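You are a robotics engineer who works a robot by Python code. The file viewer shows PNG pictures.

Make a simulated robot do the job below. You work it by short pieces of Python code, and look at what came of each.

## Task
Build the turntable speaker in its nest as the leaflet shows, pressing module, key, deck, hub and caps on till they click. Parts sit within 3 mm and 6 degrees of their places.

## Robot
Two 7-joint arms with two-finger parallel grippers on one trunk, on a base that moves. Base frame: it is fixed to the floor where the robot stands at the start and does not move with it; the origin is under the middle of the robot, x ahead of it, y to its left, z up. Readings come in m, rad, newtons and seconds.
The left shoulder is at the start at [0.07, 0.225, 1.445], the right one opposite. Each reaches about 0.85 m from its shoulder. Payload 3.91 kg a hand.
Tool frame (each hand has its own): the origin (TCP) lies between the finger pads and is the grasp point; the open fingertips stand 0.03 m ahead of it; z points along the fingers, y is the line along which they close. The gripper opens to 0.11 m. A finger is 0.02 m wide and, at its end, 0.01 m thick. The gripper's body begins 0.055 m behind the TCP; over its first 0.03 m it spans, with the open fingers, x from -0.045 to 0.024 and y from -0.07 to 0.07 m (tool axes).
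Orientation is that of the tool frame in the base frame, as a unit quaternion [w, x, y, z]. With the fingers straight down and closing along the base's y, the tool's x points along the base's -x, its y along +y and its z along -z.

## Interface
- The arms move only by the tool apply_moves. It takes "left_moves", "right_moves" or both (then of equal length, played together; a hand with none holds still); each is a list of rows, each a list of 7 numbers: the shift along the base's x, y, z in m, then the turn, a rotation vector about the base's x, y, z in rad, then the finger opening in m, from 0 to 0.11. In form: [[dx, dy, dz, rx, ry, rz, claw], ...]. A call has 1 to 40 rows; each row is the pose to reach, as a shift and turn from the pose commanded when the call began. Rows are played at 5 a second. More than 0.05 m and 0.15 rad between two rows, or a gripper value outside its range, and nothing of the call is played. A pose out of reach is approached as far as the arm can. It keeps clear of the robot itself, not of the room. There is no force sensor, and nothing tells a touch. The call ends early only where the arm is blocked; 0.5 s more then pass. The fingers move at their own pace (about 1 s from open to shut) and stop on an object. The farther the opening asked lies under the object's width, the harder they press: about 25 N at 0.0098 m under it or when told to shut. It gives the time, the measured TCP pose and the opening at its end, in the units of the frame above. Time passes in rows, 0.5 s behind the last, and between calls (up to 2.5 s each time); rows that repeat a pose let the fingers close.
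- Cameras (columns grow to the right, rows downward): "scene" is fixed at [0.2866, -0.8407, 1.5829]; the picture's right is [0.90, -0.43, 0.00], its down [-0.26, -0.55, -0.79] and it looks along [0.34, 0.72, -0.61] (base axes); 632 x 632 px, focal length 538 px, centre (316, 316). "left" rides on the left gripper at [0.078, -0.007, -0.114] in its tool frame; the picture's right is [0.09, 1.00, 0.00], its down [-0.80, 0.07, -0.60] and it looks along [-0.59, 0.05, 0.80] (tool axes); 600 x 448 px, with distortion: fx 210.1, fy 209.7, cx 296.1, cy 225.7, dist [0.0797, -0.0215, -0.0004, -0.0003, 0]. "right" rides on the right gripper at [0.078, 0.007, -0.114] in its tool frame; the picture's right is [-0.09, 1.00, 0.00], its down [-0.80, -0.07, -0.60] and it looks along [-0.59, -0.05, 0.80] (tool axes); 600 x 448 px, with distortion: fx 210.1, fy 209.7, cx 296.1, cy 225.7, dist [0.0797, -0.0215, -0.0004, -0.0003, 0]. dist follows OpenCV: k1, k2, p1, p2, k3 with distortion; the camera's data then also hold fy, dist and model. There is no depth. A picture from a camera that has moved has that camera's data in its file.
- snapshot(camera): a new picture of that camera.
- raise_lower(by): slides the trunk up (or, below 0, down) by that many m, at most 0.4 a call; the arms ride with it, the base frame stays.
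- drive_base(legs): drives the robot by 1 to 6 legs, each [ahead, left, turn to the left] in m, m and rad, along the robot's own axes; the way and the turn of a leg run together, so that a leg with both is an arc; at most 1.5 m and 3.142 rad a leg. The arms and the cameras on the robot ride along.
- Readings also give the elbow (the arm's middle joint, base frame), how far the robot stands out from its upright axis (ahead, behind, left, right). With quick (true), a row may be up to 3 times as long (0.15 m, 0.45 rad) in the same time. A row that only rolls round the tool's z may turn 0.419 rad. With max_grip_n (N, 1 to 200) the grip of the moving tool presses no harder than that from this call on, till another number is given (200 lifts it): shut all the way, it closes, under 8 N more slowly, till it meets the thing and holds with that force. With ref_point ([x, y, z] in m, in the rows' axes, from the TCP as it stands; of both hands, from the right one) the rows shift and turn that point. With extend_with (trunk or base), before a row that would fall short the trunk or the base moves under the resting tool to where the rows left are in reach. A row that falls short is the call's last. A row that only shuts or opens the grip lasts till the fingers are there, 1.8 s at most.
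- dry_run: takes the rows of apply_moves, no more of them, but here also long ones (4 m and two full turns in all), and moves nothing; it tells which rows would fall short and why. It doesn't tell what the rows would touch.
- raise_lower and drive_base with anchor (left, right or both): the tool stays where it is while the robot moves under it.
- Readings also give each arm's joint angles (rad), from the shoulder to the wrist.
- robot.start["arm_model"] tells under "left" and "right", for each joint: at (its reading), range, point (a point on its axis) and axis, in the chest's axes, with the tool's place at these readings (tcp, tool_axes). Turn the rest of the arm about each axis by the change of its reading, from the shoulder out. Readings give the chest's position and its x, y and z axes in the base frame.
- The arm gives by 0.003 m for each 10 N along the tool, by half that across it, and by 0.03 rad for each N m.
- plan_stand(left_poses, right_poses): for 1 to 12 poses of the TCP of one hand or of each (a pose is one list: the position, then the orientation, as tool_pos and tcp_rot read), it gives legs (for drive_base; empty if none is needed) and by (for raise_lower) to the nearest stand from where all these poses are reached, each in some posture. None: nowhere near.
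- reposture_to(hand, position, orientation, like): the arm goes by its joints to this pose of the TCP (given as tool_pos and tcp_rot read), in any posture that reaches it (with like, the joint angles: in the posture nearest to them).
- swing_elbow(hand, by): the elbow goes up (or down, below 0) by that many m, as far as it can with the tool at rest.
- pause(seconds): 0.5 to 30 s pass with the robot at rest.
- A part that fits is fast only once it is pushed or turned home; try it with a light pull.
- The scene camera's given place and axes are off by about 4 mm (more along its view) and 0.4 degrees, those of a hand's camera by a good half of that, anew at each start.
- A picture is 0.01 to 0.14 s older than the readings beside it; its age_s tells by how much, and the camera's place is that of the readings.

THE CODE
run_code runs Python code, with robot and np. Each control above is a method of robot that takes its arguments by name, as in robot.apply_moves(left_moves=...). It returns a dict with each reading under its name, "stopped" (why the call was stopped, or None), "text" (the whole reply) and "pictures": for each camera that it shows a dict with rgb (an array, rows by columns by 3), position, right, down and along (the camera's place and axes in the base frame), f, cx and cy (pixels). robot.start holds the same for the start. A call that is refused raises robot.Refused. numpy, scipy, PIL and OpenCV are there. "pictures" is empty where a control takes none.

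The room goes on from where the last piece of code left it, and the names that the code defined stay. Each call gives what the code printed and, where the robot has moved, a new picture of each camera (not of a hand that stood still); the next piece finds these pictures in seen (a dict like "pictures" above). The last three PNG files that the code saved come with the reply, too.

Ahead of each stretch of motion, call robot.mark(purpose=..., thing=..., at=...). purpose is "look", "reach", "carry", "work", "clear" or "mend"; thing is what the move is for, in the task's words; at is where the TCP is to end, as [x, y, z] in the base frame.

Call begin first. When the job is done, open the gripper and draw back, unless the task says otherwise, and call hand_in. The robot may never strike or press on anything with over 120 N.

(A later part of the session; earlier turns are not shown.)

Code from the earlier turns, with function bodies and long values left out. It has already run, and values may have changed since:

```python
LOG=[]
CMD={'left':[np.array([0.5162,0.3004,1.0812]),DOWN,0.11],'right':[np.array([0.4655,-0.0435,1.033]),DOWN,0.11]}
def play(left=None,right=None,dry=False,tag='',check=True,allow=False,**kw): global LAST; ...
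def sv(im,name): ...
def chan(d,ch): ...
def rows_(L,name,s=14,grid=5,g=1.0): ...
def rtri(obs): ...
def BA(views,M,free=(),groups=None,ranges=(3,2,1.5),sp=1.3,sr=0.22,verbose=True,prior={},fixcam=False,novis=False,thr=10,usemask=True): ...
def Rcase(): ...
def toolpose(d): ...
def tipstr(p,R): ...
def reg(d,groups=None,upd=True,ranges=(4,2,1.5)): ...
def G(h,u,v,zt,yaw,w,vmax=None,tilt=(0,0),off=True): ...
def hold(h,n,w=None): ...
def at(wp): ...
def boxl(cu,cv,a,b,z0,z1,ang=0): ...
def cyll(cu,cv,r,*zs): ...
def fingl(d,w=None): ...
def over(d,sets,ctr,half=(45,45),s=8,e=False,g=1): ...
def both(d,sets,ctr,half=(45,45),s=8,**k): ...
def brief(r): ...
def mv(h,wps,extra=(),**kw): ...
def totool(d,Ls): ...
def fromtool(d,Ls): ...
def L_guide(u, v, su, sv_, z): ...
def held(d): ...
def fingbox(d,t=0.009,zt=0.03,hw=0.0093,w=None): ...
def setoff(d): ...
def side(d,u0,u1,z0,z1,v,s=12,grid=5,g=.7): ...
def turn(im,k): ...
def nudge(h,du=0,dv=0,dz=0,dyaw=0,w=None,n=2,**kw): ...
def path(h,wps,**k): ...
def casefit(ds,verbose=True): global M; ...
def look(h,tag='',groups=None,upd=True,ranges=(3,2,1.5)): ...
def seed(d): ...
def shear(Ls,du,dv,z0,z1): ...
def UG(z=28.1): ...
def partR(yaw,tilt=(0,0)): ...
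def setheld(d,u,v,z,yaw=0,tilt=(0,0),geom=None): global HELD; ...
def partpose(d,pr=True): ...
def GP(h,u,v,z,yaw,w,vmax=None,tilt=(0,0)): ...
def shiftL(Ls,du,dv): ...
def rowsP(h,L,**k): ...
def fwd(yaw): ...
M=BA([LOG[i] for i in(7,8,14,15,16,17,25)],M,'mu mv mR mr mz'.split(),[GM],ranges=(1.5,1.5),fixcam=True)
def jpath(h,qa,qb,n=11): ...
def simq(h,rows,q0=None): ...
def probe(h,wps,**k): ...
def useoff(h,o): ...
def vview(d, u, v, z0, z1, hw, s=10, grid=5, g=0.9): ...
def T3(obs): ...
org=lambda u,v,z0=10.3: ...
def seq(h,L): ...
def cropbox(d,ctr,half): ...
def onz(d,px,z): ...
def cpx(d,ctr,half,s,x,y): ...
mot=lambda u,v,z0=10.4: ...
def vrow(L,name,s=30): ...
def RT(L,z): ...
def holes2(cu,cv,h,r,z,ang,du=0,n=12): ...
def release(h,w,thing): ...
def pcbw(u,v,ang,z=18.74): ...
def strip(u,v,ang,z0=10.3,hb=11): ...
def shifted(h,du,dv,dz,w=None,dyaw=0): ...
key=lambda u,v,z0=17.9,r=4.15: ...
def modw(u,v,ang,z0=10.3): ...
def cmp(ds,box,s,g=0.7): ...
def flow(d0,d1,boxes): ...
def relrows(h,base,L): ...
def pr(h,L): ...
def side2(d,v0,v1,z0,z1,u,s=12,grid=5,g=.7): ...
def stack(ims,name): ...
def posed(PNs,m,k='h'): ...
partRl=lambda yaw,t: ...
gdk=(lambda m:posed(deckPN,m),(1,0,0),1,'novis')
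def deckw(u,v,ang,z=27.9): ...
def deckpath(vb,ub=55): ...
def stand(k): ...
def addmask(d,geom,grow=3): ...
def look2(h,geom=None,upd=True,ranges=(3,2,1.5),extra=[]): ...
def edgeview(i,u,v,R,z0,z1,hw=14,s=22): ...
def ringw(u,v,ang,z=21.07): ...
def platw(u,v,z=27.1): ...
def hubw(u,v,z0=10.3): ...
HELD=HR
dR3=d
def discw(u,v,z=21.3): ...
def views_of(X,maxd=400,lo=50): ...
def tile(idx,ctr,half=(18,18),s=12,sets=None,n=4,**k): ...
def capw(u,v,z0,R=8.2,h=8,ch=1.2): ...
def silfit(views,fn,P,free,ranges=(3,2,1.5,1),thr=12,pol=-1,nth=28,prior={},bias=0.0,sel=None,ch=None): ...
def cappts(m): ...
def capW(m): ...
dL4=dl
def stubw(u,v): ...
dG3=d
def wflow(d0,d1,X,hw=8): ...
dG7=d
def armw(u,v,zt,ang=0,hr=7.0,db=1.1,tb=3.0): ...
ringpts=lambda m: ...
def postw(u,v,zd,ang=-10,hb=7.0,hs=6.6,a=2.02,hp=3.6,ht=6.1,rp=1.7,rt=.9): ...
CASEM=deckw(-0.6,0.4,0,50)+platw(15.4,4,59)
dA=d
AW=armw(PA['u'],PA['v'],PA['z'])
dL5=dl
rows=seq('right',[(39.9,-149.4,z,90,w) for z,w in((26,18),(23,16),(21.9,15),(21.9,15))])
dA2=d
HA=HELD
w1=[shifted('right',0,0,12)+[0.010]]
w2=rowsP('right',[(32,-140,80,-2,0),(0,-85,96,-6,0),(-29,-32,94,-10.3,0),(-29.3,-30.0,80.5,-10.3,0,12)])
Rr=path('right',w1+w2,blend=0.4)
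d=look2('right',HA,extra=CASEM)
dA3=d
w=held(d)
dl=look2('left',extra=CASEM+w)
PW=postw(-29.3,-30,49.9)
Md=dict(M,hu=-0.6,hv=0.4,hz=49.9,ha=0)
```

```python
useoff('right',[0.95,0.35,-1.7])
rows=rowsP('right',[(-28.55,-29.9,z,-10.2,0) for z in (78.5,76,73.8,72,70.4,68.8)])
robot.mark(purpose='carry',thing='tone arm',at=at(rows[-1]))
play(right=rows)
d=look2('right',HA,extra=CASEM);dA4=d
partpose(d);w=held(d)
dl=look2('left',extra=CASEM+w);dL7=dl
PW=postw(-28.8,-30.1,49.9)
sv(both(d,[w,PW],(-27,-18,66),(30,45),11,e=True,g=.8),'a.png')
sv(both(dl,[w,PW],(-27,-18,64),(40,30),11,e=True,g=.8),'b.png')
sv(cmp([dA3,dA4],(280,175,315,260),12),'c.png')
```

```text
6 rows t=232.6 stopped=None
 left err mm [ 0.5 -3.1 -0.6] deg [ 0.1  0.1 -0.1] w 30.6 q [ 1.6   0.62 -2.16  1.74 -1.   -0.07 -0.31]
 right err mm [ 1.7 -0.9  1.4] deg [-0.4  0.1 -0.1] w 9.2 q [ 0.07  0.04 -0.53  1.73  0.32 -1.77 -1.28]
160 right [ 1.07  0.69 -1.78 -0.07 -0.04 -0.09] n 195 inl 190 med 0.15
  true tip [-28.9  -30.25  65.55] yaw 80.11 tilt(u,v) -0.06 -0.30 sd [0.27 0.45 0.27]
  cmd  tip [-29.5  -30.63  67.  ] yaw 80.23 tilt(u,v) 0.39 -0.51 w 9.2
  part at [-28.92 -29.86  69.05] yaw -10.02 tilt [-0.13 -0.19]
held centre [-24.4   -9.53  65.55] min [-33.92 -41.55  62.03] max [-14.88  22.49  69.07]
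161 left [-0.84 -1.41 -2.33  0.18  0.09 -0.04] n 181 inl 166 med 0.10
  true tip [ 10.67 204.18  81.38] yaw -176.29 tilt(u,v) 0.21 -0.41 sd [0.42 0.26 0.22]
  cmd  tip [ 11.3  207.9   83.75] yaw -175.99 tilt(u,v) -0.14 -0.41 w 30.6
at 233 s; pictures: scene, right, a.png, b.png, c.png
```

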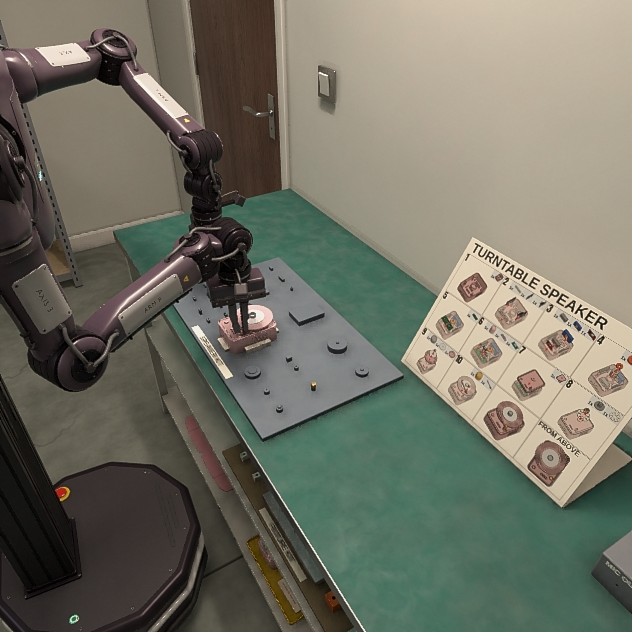

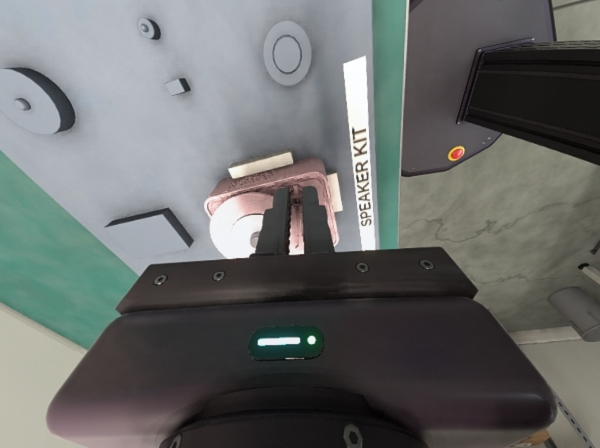

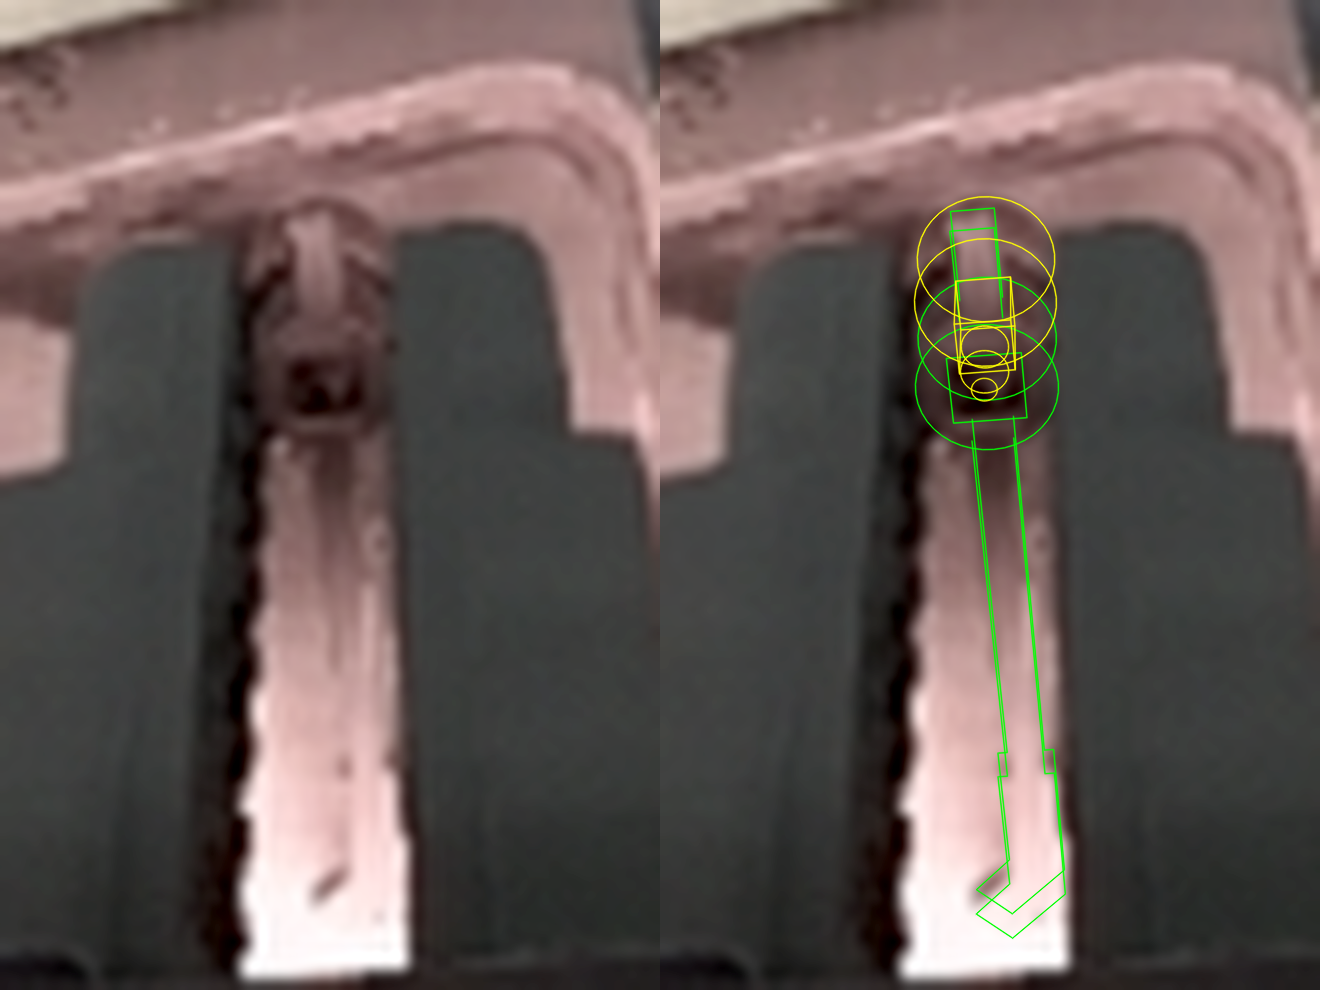

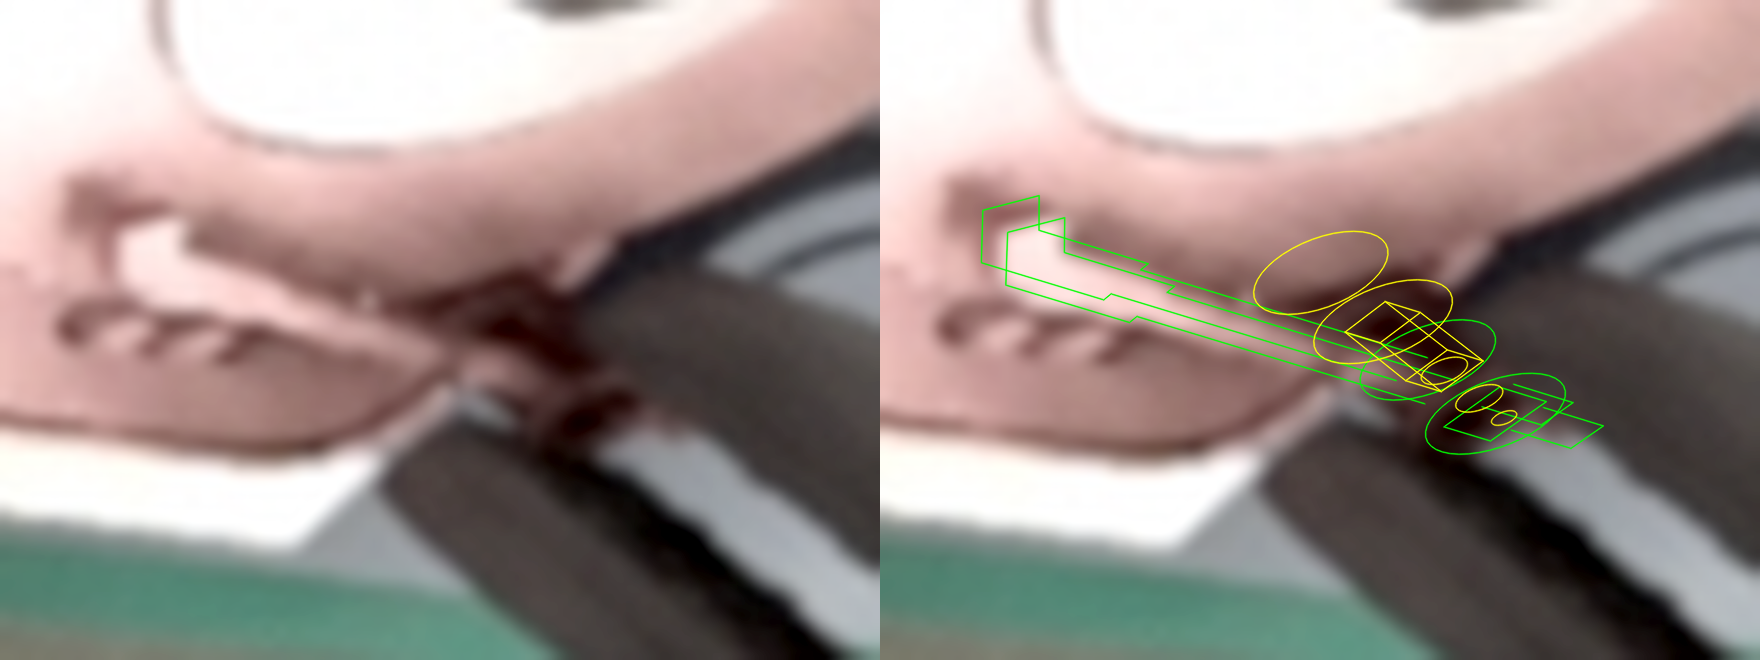

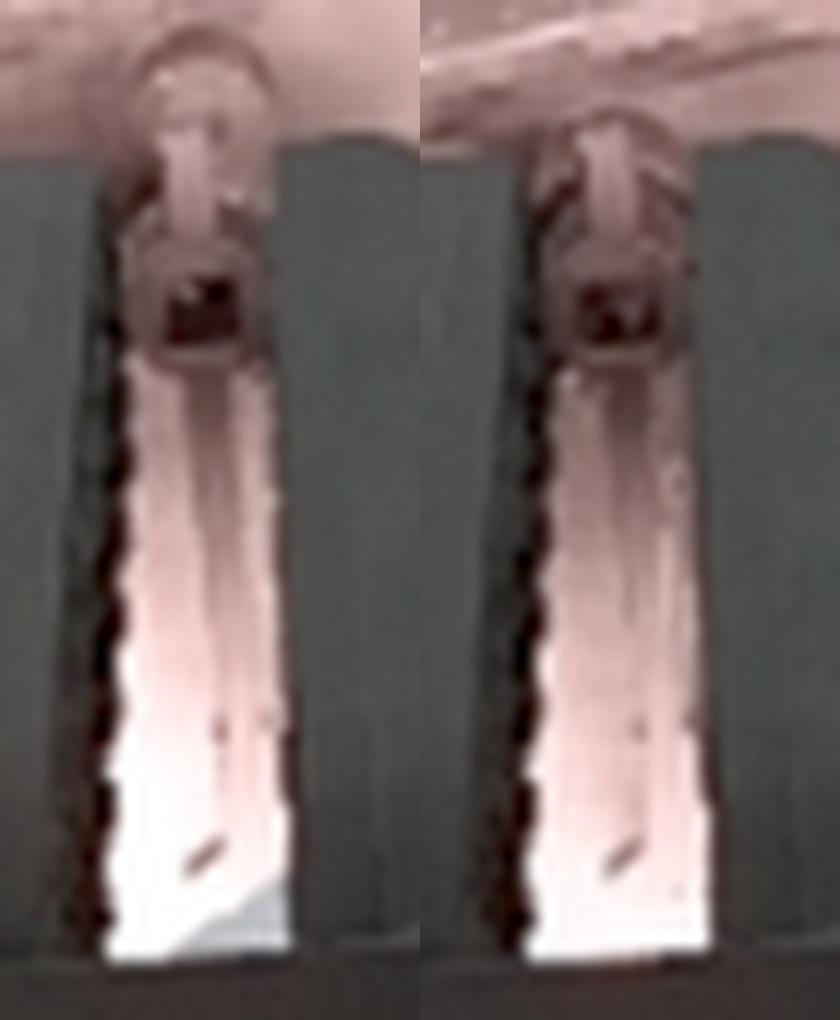

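```python
B0=list(CMD['right'])
rows=relrows('right',B0,[(0.1,0,z) for z in (-1.8,-3.4,-4.7,-5.5)])
robot.mark(purpose='carry',thing='tone arm',at=at(rows[-1]))
play(right=rows)
d=look2('right',HA,extra=CASEM);dA5=d
partpose(d);w=held(d)
dl=look2('left',extra=CASEM+w);dL8=dl
sv(both(d,[w,PW],(-27,-18,62),(30,45),11,e=True,g=.8),'a.png')
sv(both(dl,[w,PW],(-27,-18,62),(40,30),11,e=True,g=.8),'b.png')
sv(cmp([dA4,dA5],(280,175,315,260),12),'c.png')
```

```text
4 rows t=233.7 stopped=None
 left err mm [ 0.3 -3.2 -0.4] deg [ 0.1  0.1 -0.1] w 30.6 q [ 1.6   0.62 -2.16  1.74 -1.   -0.07 -0.31]
 right err mm [ 0.6 -0.   2. ] deg [-0.4  0.1 -0.1] w 9.2 q [ 0.06  0.03 -0.53  1.72  0.32 -1.76 -1.28]
162 right [-0.13 -0.16 -0.6  -0.05 -0.02 -0.  ] n 192 inl 190 med 0.14
  true tip [-28.4  -30.5   61.44] yaw 80.11 tilt(u,v) -0.01 -0.44 sd [0.26 0.44 0.26]
  cmd  tip [-29.4  -30.63  61.5 ] yaw 80.23 tilt(u,v) 0.39 -0.51 w 9.2
  part at [-28.42 -30.11  64.95] yaw -10.01 tilt [-0.08 -0.33]
held centre [-23.9   -9.78  61.45] min [-33.42 -41.8   57.92] max [-14.38  22.24  64.98]
163 left [-0.79 -1.37 -2.31  0.18  0.11 -0.03] n 180 inl 170 med 0.14
  true tip [ 10.44 204.15  81.58] yaw -176.28 tilt(u,v) 0.22 -0.42 sd [0.41 0.26 0.22]
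  cmd  tip [ 11.3  207.9   83.75] yaw -175.99 tilt(u,v) -0.14 -0.41 w 30.6
at 234 s; pictures: scene, right, a.png, b.png, c.png
```

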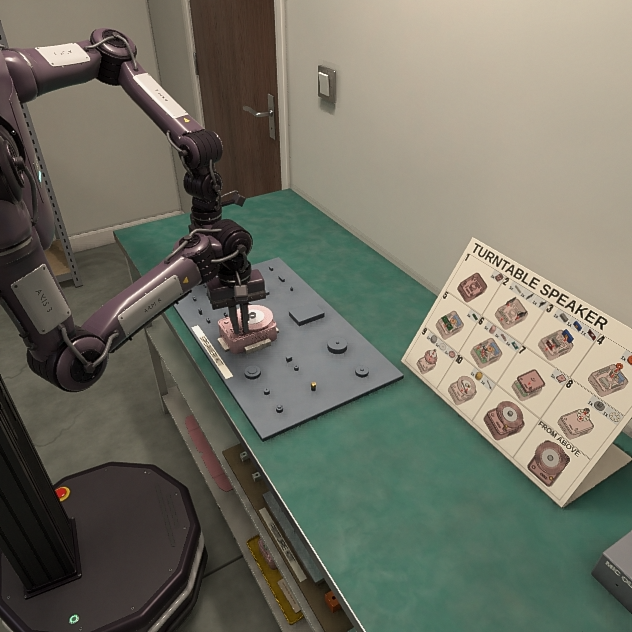

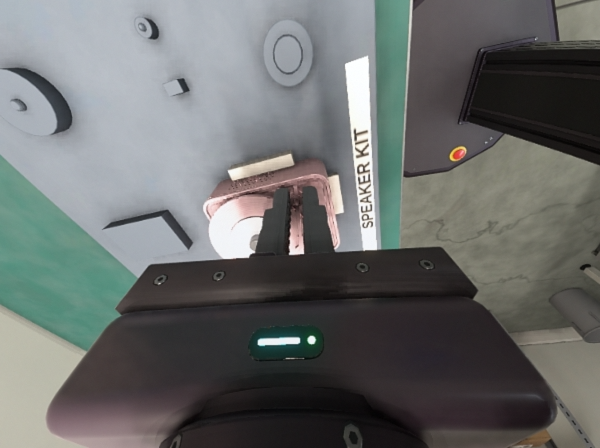

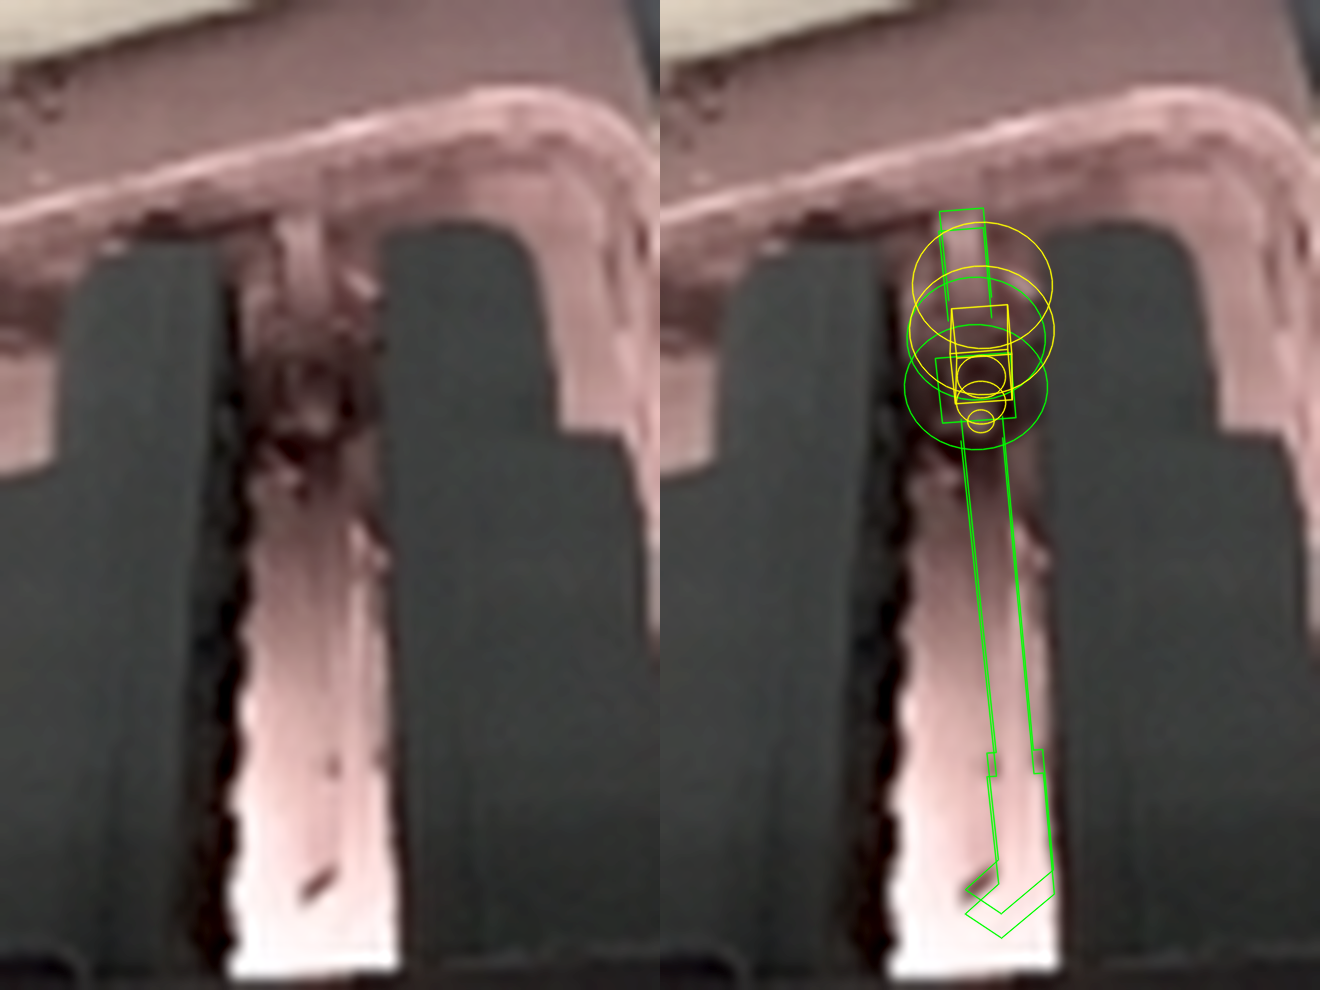

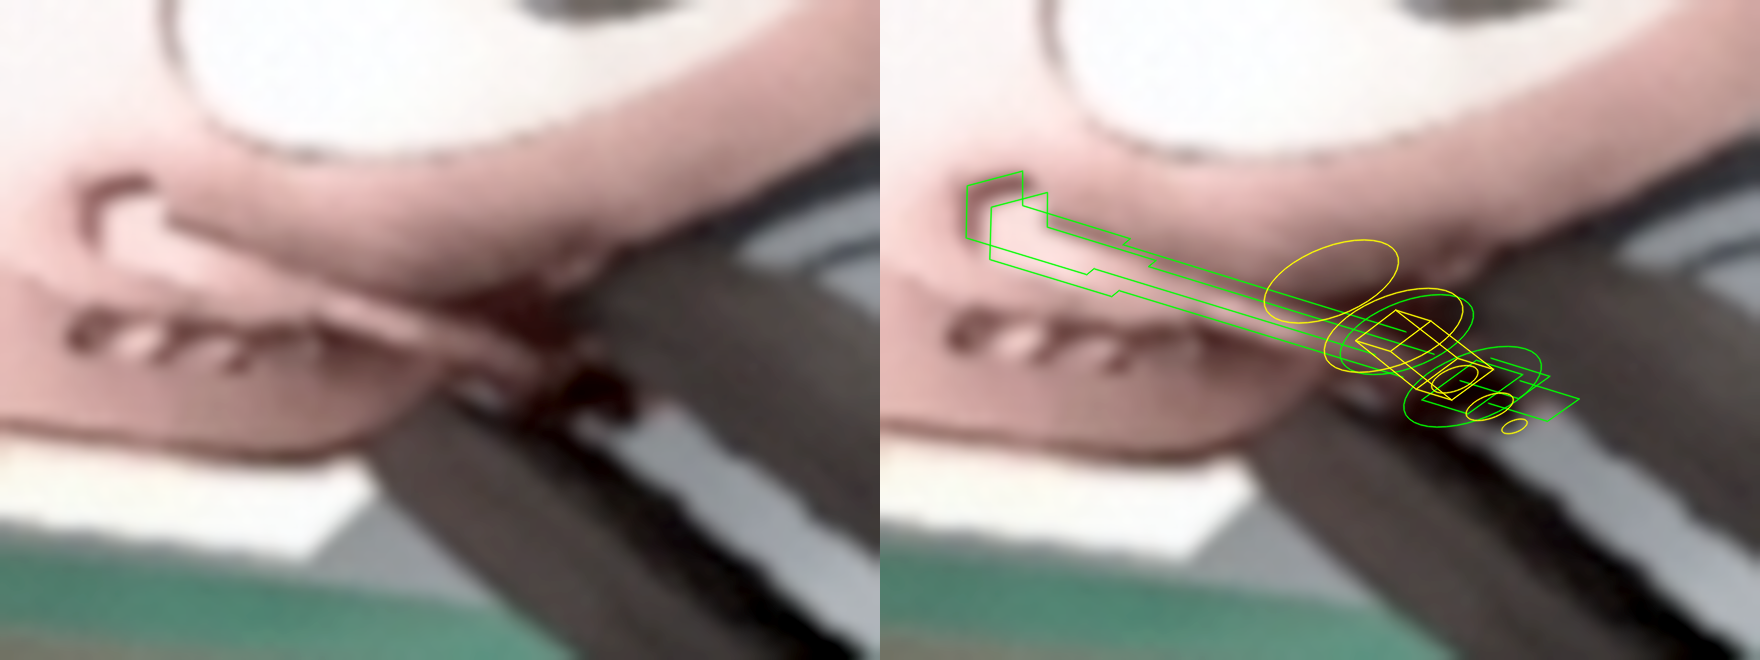

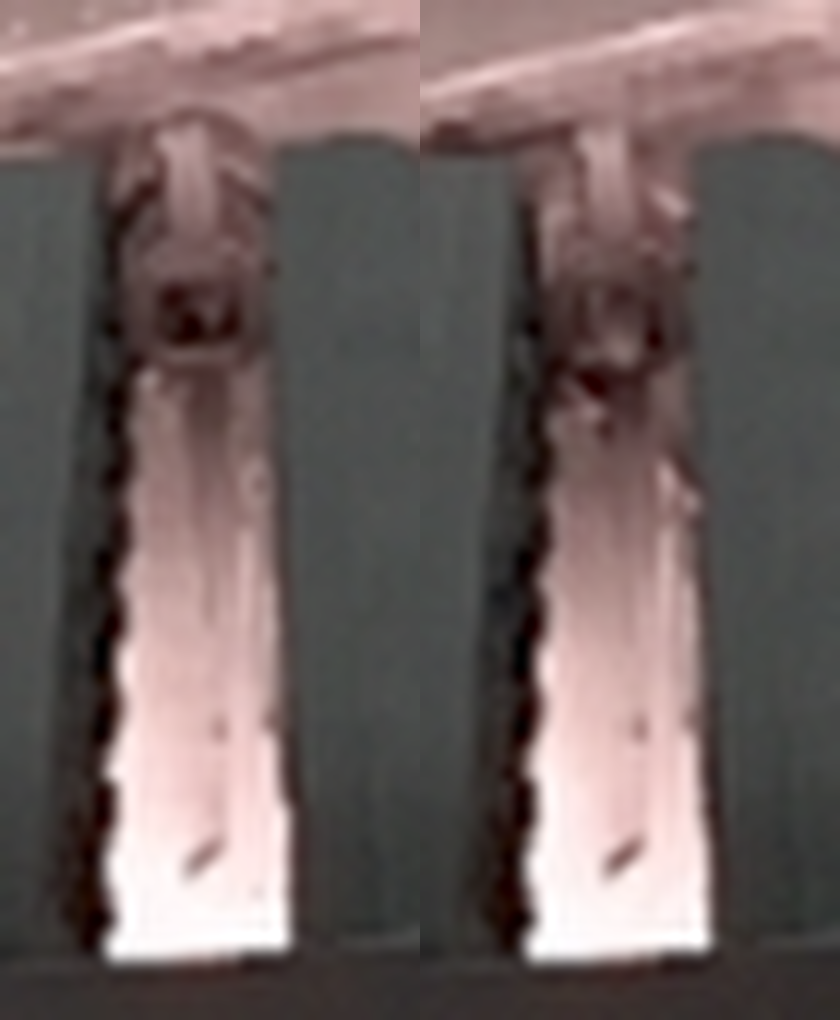

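```python
release('right',18,'tone arm')
d=look2('right',extra=CASEM);dA6=d
dl=look2('left',extra=CASEM+w);dL9=dl
AW2=armw(-28.7,-30.2,64.3,-10)
sv(both(d,[AW2,PW],(-27,-18,62),(30,45),11,e=True,g=.8),'a.png')
sv(both(dl,[AW2,PW],(-27,-18,62),(40,30),11,e=True,g=.8),'b.png')
for o in views_of((40,-217,28),260): print(o,end=' ')
sv(tile([155,157,144,146,63,65,58,87],(40,-217,24),(20,20),11,e=True,g=.9),'c.png')
```

```text
1 rows t=234.5 stopped=None
 left err mm [ 0.6 -3.3 -0.6] deg [ 0.1  0.1 -0.1] w 30.6 q [ 1.6   0.62 -2.16  1.74 -1.   -0.07 -0.31]
 right err mm [ 0.5 -2.   0.5] deg [ 0.1  0.6 -0.1] w 18.1 q [ 0.06  0.03 -0.52  1.71  0.31 -1.76 -1.29]
164 right [ 1.02 -1.12 -2.14 -0.14  0.02  0.01] n 190 inl 182 med 0.16
  true tip [-29.2  -30.96  58.66] yaw 80.14 tilt(u,v) 0.16 0.01 sd [0.27 0.43 0.26]
  cmd  tip [-29.4  -30.63  61.5 ] yaw 80.23 tilt(u,v) 0.39 -0.51 w 18.1
165 left [-0.8  -1.4  -2.36  0.17  0.1  -0.05] n 183 inl 172 med 0.14
  true tip [ 10.66 204.07  81.36] yaw -176.30 tilt(u,v) 0.21 -0.40 sd [0.42 0.26 0.21]
  cmd  tip [ 11.3  207.9   83.75] yaw -175.99 tilt(u,v) -0.14 -0.41 w 30.6
(58, 'r', 153, -102, 65, (225, 150)) (63, 'r', 138, -42, 80, (276, 112)) (65, 'r', 130, -40, 79, (276, 116)) (86, 'r', 198, 43, 43, (458, 206)) (87, 'r', 193, 43, 41, (466, 216)) (88, 'r', 193, 42, 41, (465, 215)) (117, 'r', 225, 9, 41, (462, 212)) (119, 'r', 219, 8, 39, (472, 222)) (121, 'r', 218, 8, 39, (471, 223)) (144, 'r', 159, 66, 60, (442, 94)) (146, 'r', 151, 66, 58, (449, 97)) (155, 'r', 148, -118, 85, (286, 92)) (157, 'r', 140, -121, 83, (285, 96))
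at 235 s; pictures: scene, right, a.png, b.png, c.png
```

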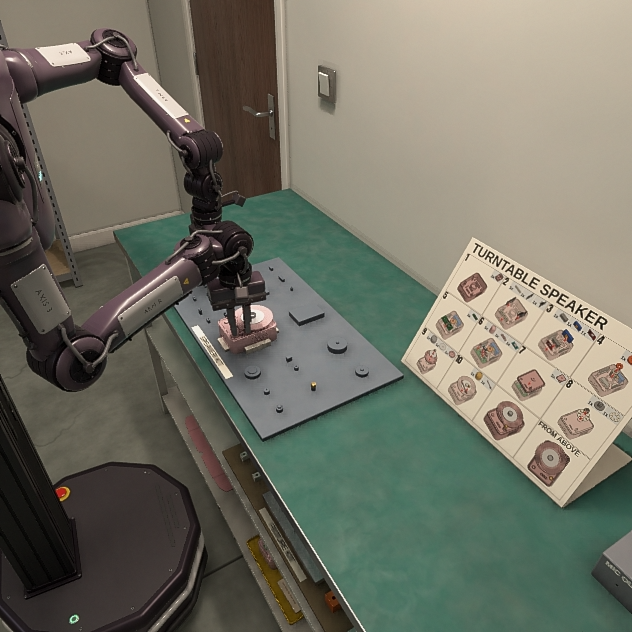

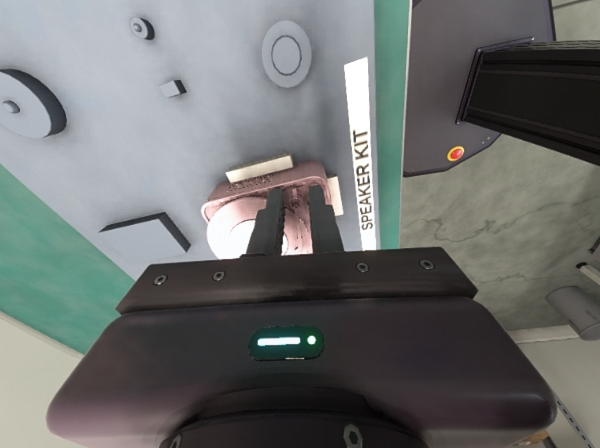

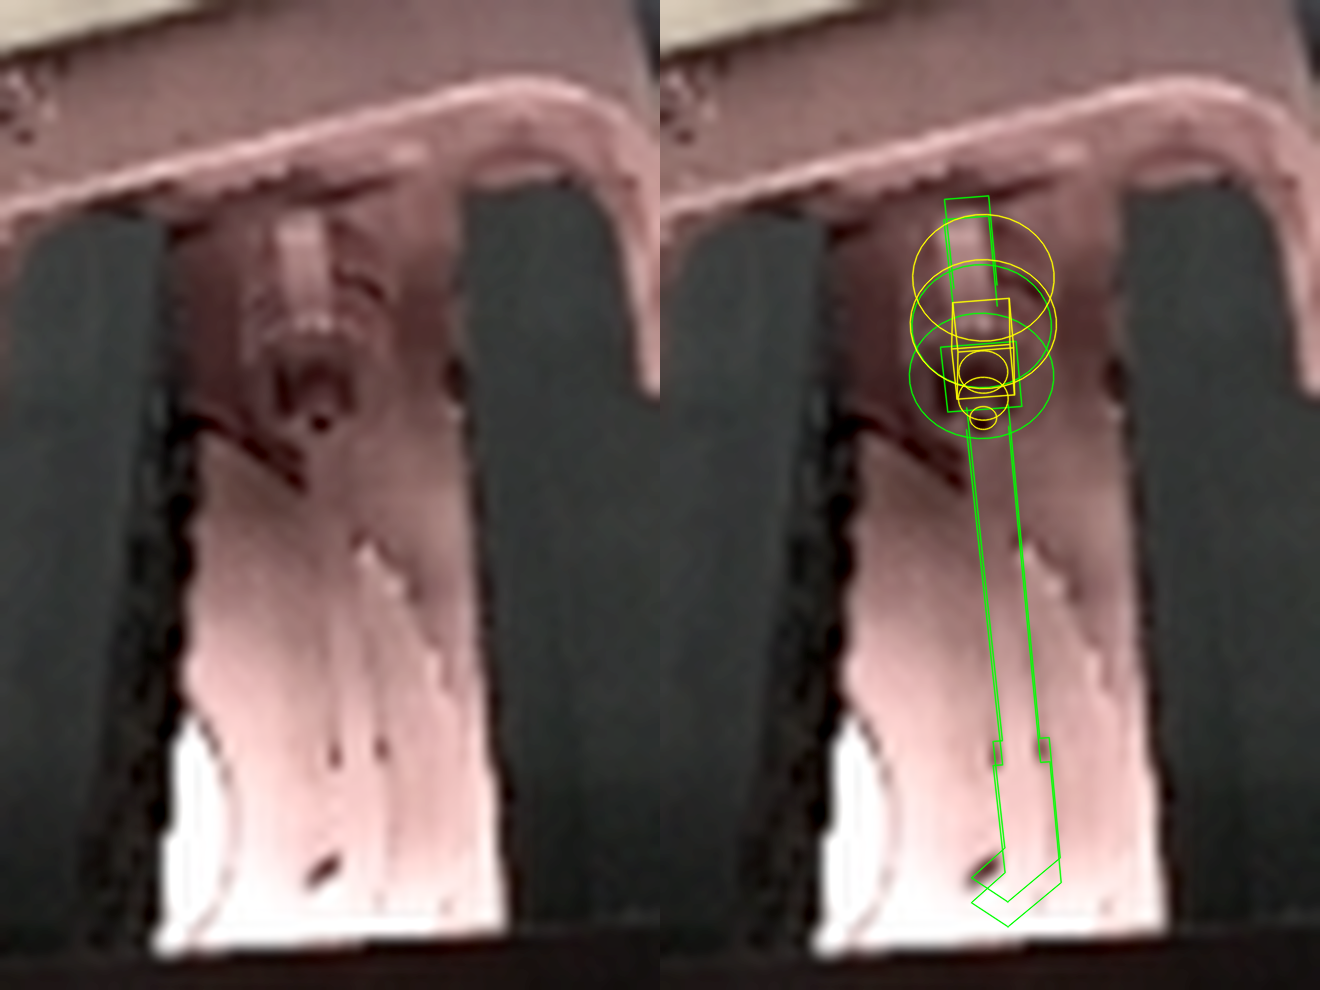

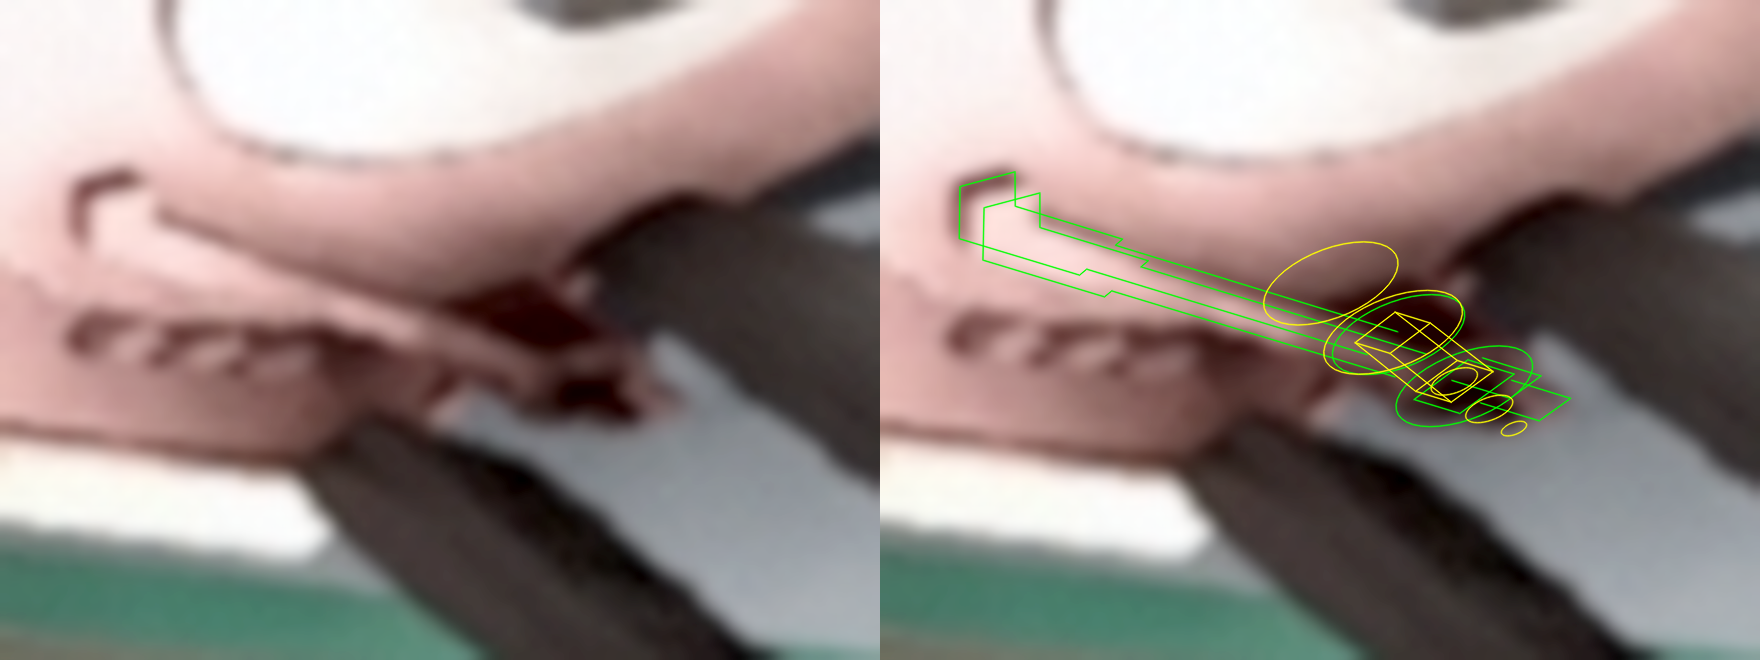

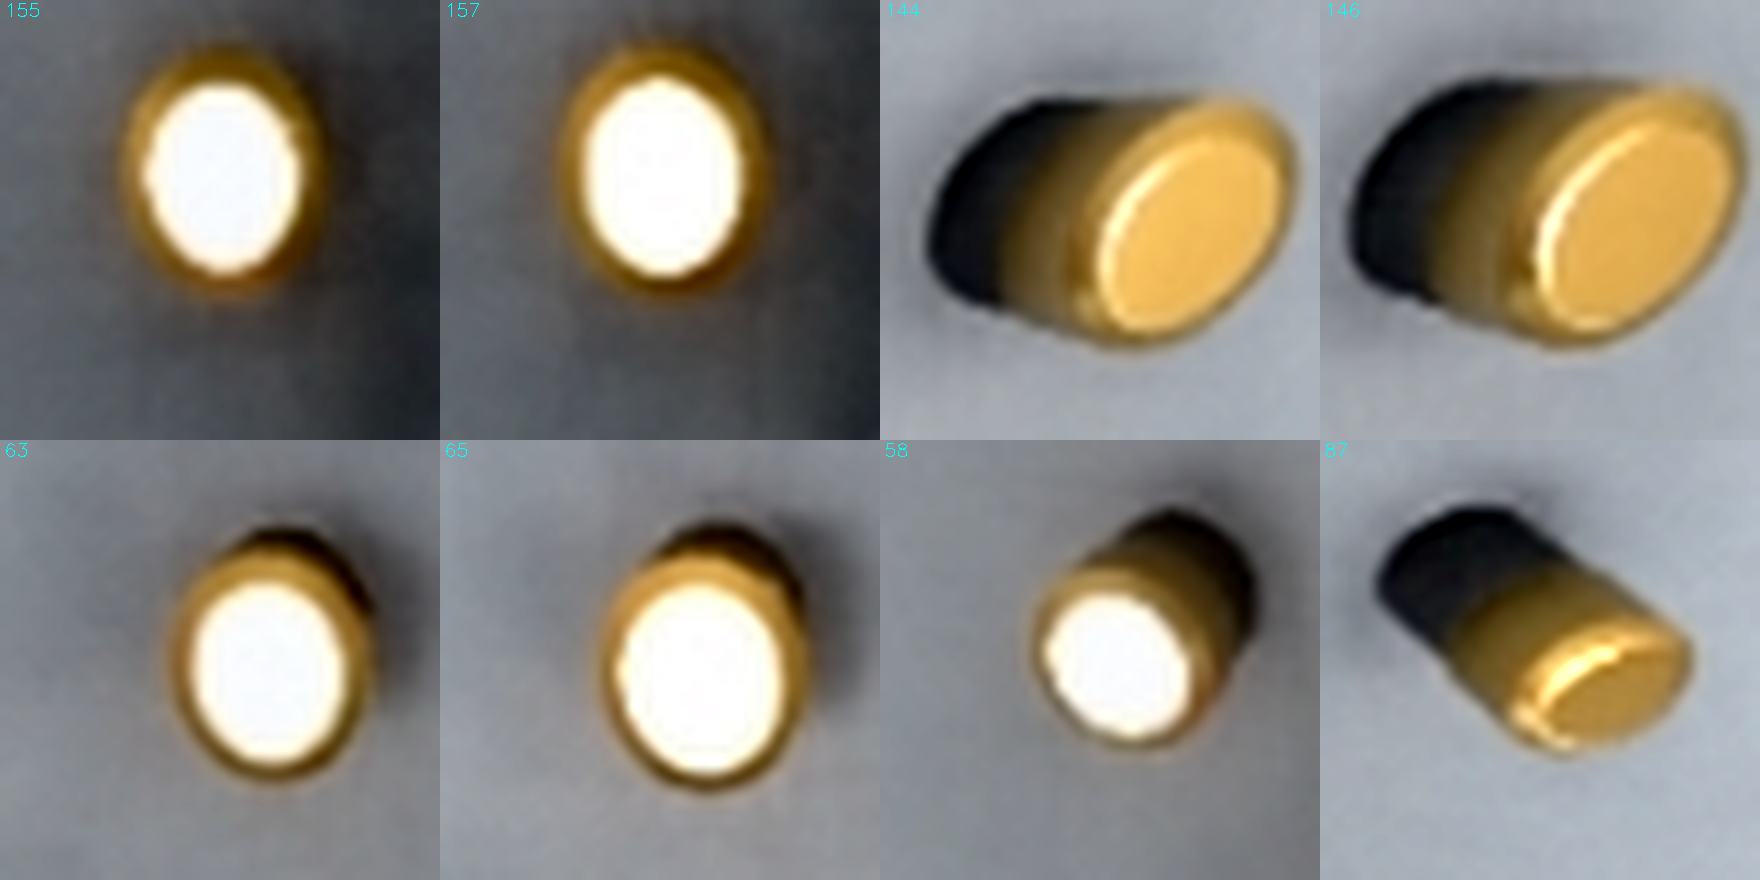

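```python
idx=[155,157,144,146,63,65,58,87]
for i in idx:
    r=LOG[i]['rgb'].astype(float);LOG[i]['_gold']=100*(r[...,0]-r[...,2])/(r[...,0]+r[...,2]+20)
_chan=chan
def chan(d,ch): return d['_gold'] if ch=='gold' else _chan(d,ch)
PC=silfit([LOG[i] for i in idx],cappts,dict(u=39.6,v=-217.6,R=5,z=19.3,h=9,c=1.1),['u','v','R','z','h'],ranges=(3,2,1.5),pol=1,thr=4,ch='gold')
# standing post + cap outline in plain brightness, side views only
PC2=silfit([LOG[i] for i in (144,146,87,86,88,58,117,121)],lambda m:cappts(dict(m,z=10.4,h=m['zt']-10.4)),dict(PC,zt=PC['z']+PC['h']),['u','v','R','zt'],ranges=(2,1.5,1),pol=0,thr=10)
sv(tile(idx,(40,-217,24),(20,20),11,[capW(PC)],e=True,g=.9),'c.png')
```

```text
u=39.74(0.04) v=-218.93(0.04) R=5.15(0.04) z=19.34(0.19) h=7.20(0.27) n [28, 28, 27, 27, 28, 28, 26, 28] med 0.28
u=39.80(0.07) v=-218.93(0.06) R=4.75(0.05) zt=27.33(0.15) n [22, 24, 26, 27, 28, 22, 25, 22] med 0.18
at 235 s; pictures: c.png
```

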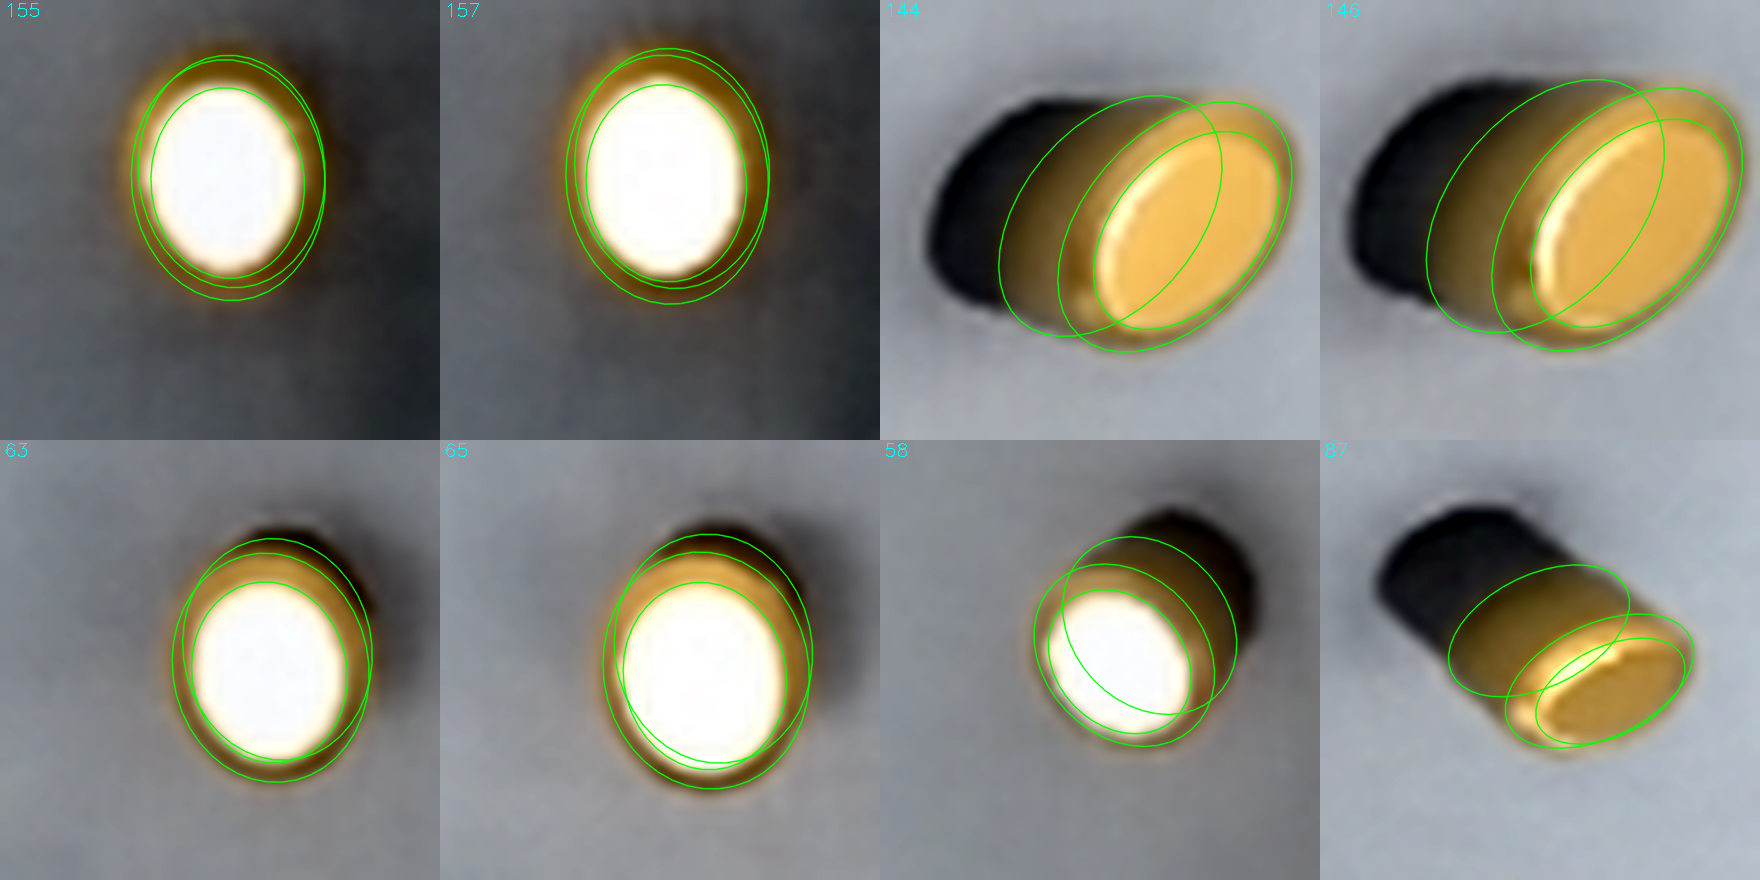

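```python
useoff('right',[0.7,0.1,-2.2])
w1=seq('right',[(-28.8,-30.4,74,80,18,12),(-22,-50,84,80,19),(28,-185,66,80,20)])
useoff('right',[0.4,0.4,-2.2])
w1+=seq('right',[(39.8,-218.9,46,80,20),(39.8,-218.9,30.5,80,20,16)])
Rr=path('right',w1,blend=0.4)
for r in Rr: print(tipstr(r[0],r[1]),round(r[2]*1000,1))
robot.mark(purpose='reach',thing='gold cap',at=at(Rr[-1]))
play(right=Rr)
d=look2('right',extra=CASEM);dC=d
GC=capw(39.77,-218.93,19.2,5,7.5,1.1)
sv(both(d,[GC,fingl(d)],(39.8,-219,23),(22,22),16,e=True,g=.8),'a.png')
dl=look2('left',extra=CASEM);dL10=dl
sv(both(dl,[AW2,PW],(-27,-18,62),(40,30),11,e=True,g=1.3),'b.png')
```

```text
tip [-29.39 -30.73  67.13] yaw 80.18 tilt(u,v) 0.33 -0.51 18.0
tip [-25.53 -41.77  79.62] yaw 80.10 tilt(u,v) 0.24 -0.51 18.4
tip [-12.1  -78.71  82.21] yaw 80.09 tilt(u,v) 0.23 -0.52 19.2
tip [   3.39 -120.56   76.81] yaw 80.09 tilt(u,v) 0.23 -0.52 19.5
tip [  18.86 -162.35   70.96] yaw 80.09 tilt(u,v) 0.23 -0.52 19.8
tip [  32.95 -201.11   57.98] yaw 80.09 tilt(u,v) 0.23 -0.52 20.0
tip [  39.18 -218.69   40.15] yaw 80.09 tilt(u,v) 0.23 -0.52 20.0
tip [  39.4 -219.3   32.7] yaw 80.09 tilt(u,v) 0.23 -0.52 20.0
8 rows t=236.9 stopped=None
 left err mm [ 0.5 -3.9 -0.3] deg [ 0.1  0.1 -0.1] w 30.6 q [ 1.61  0.62 -2.16  1.74 -1.   -0.07 -0.31]
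 right err mm [-0.7 -2.9 -1. ] deg [ 0.   0.5 -0.4] w 20.3 q [ 0.2   0.01  0.02  1.44  0.15 -1.65 -1.66]
166 right [ 0.15  0.77 -2.81 -0.01 -0.08 -0.06] n 79 inl 72 med 0.08
  true tip [  38.41 -219.44   29.28] yaw 79.69 tilt(u,v) 0.33 -0.14 sd [0.5  0.38 0.29]
  cmd  tip [  39.4 -219.3   32.7] yaw 80.09 tilt(u,v) 0.23 -0.52 w 20.3
167 left [-0.54 -0.99 -1.38  0.09 -0.02  0.04] n 194 inl 181 med 0.15
  true tip [ 10.85 203.69  81.54] yaw -176.31 tilt(u,v) 0.26 -0.39 sd [0.41 0.24 0.21]
  cmd  tip [ 11.3  207.9   83.75] yaw -175.99 tilt(u,v) -0.14 -0.41 w 30.6
at 237 s; pictures: scene, right, a.png, b.png
```

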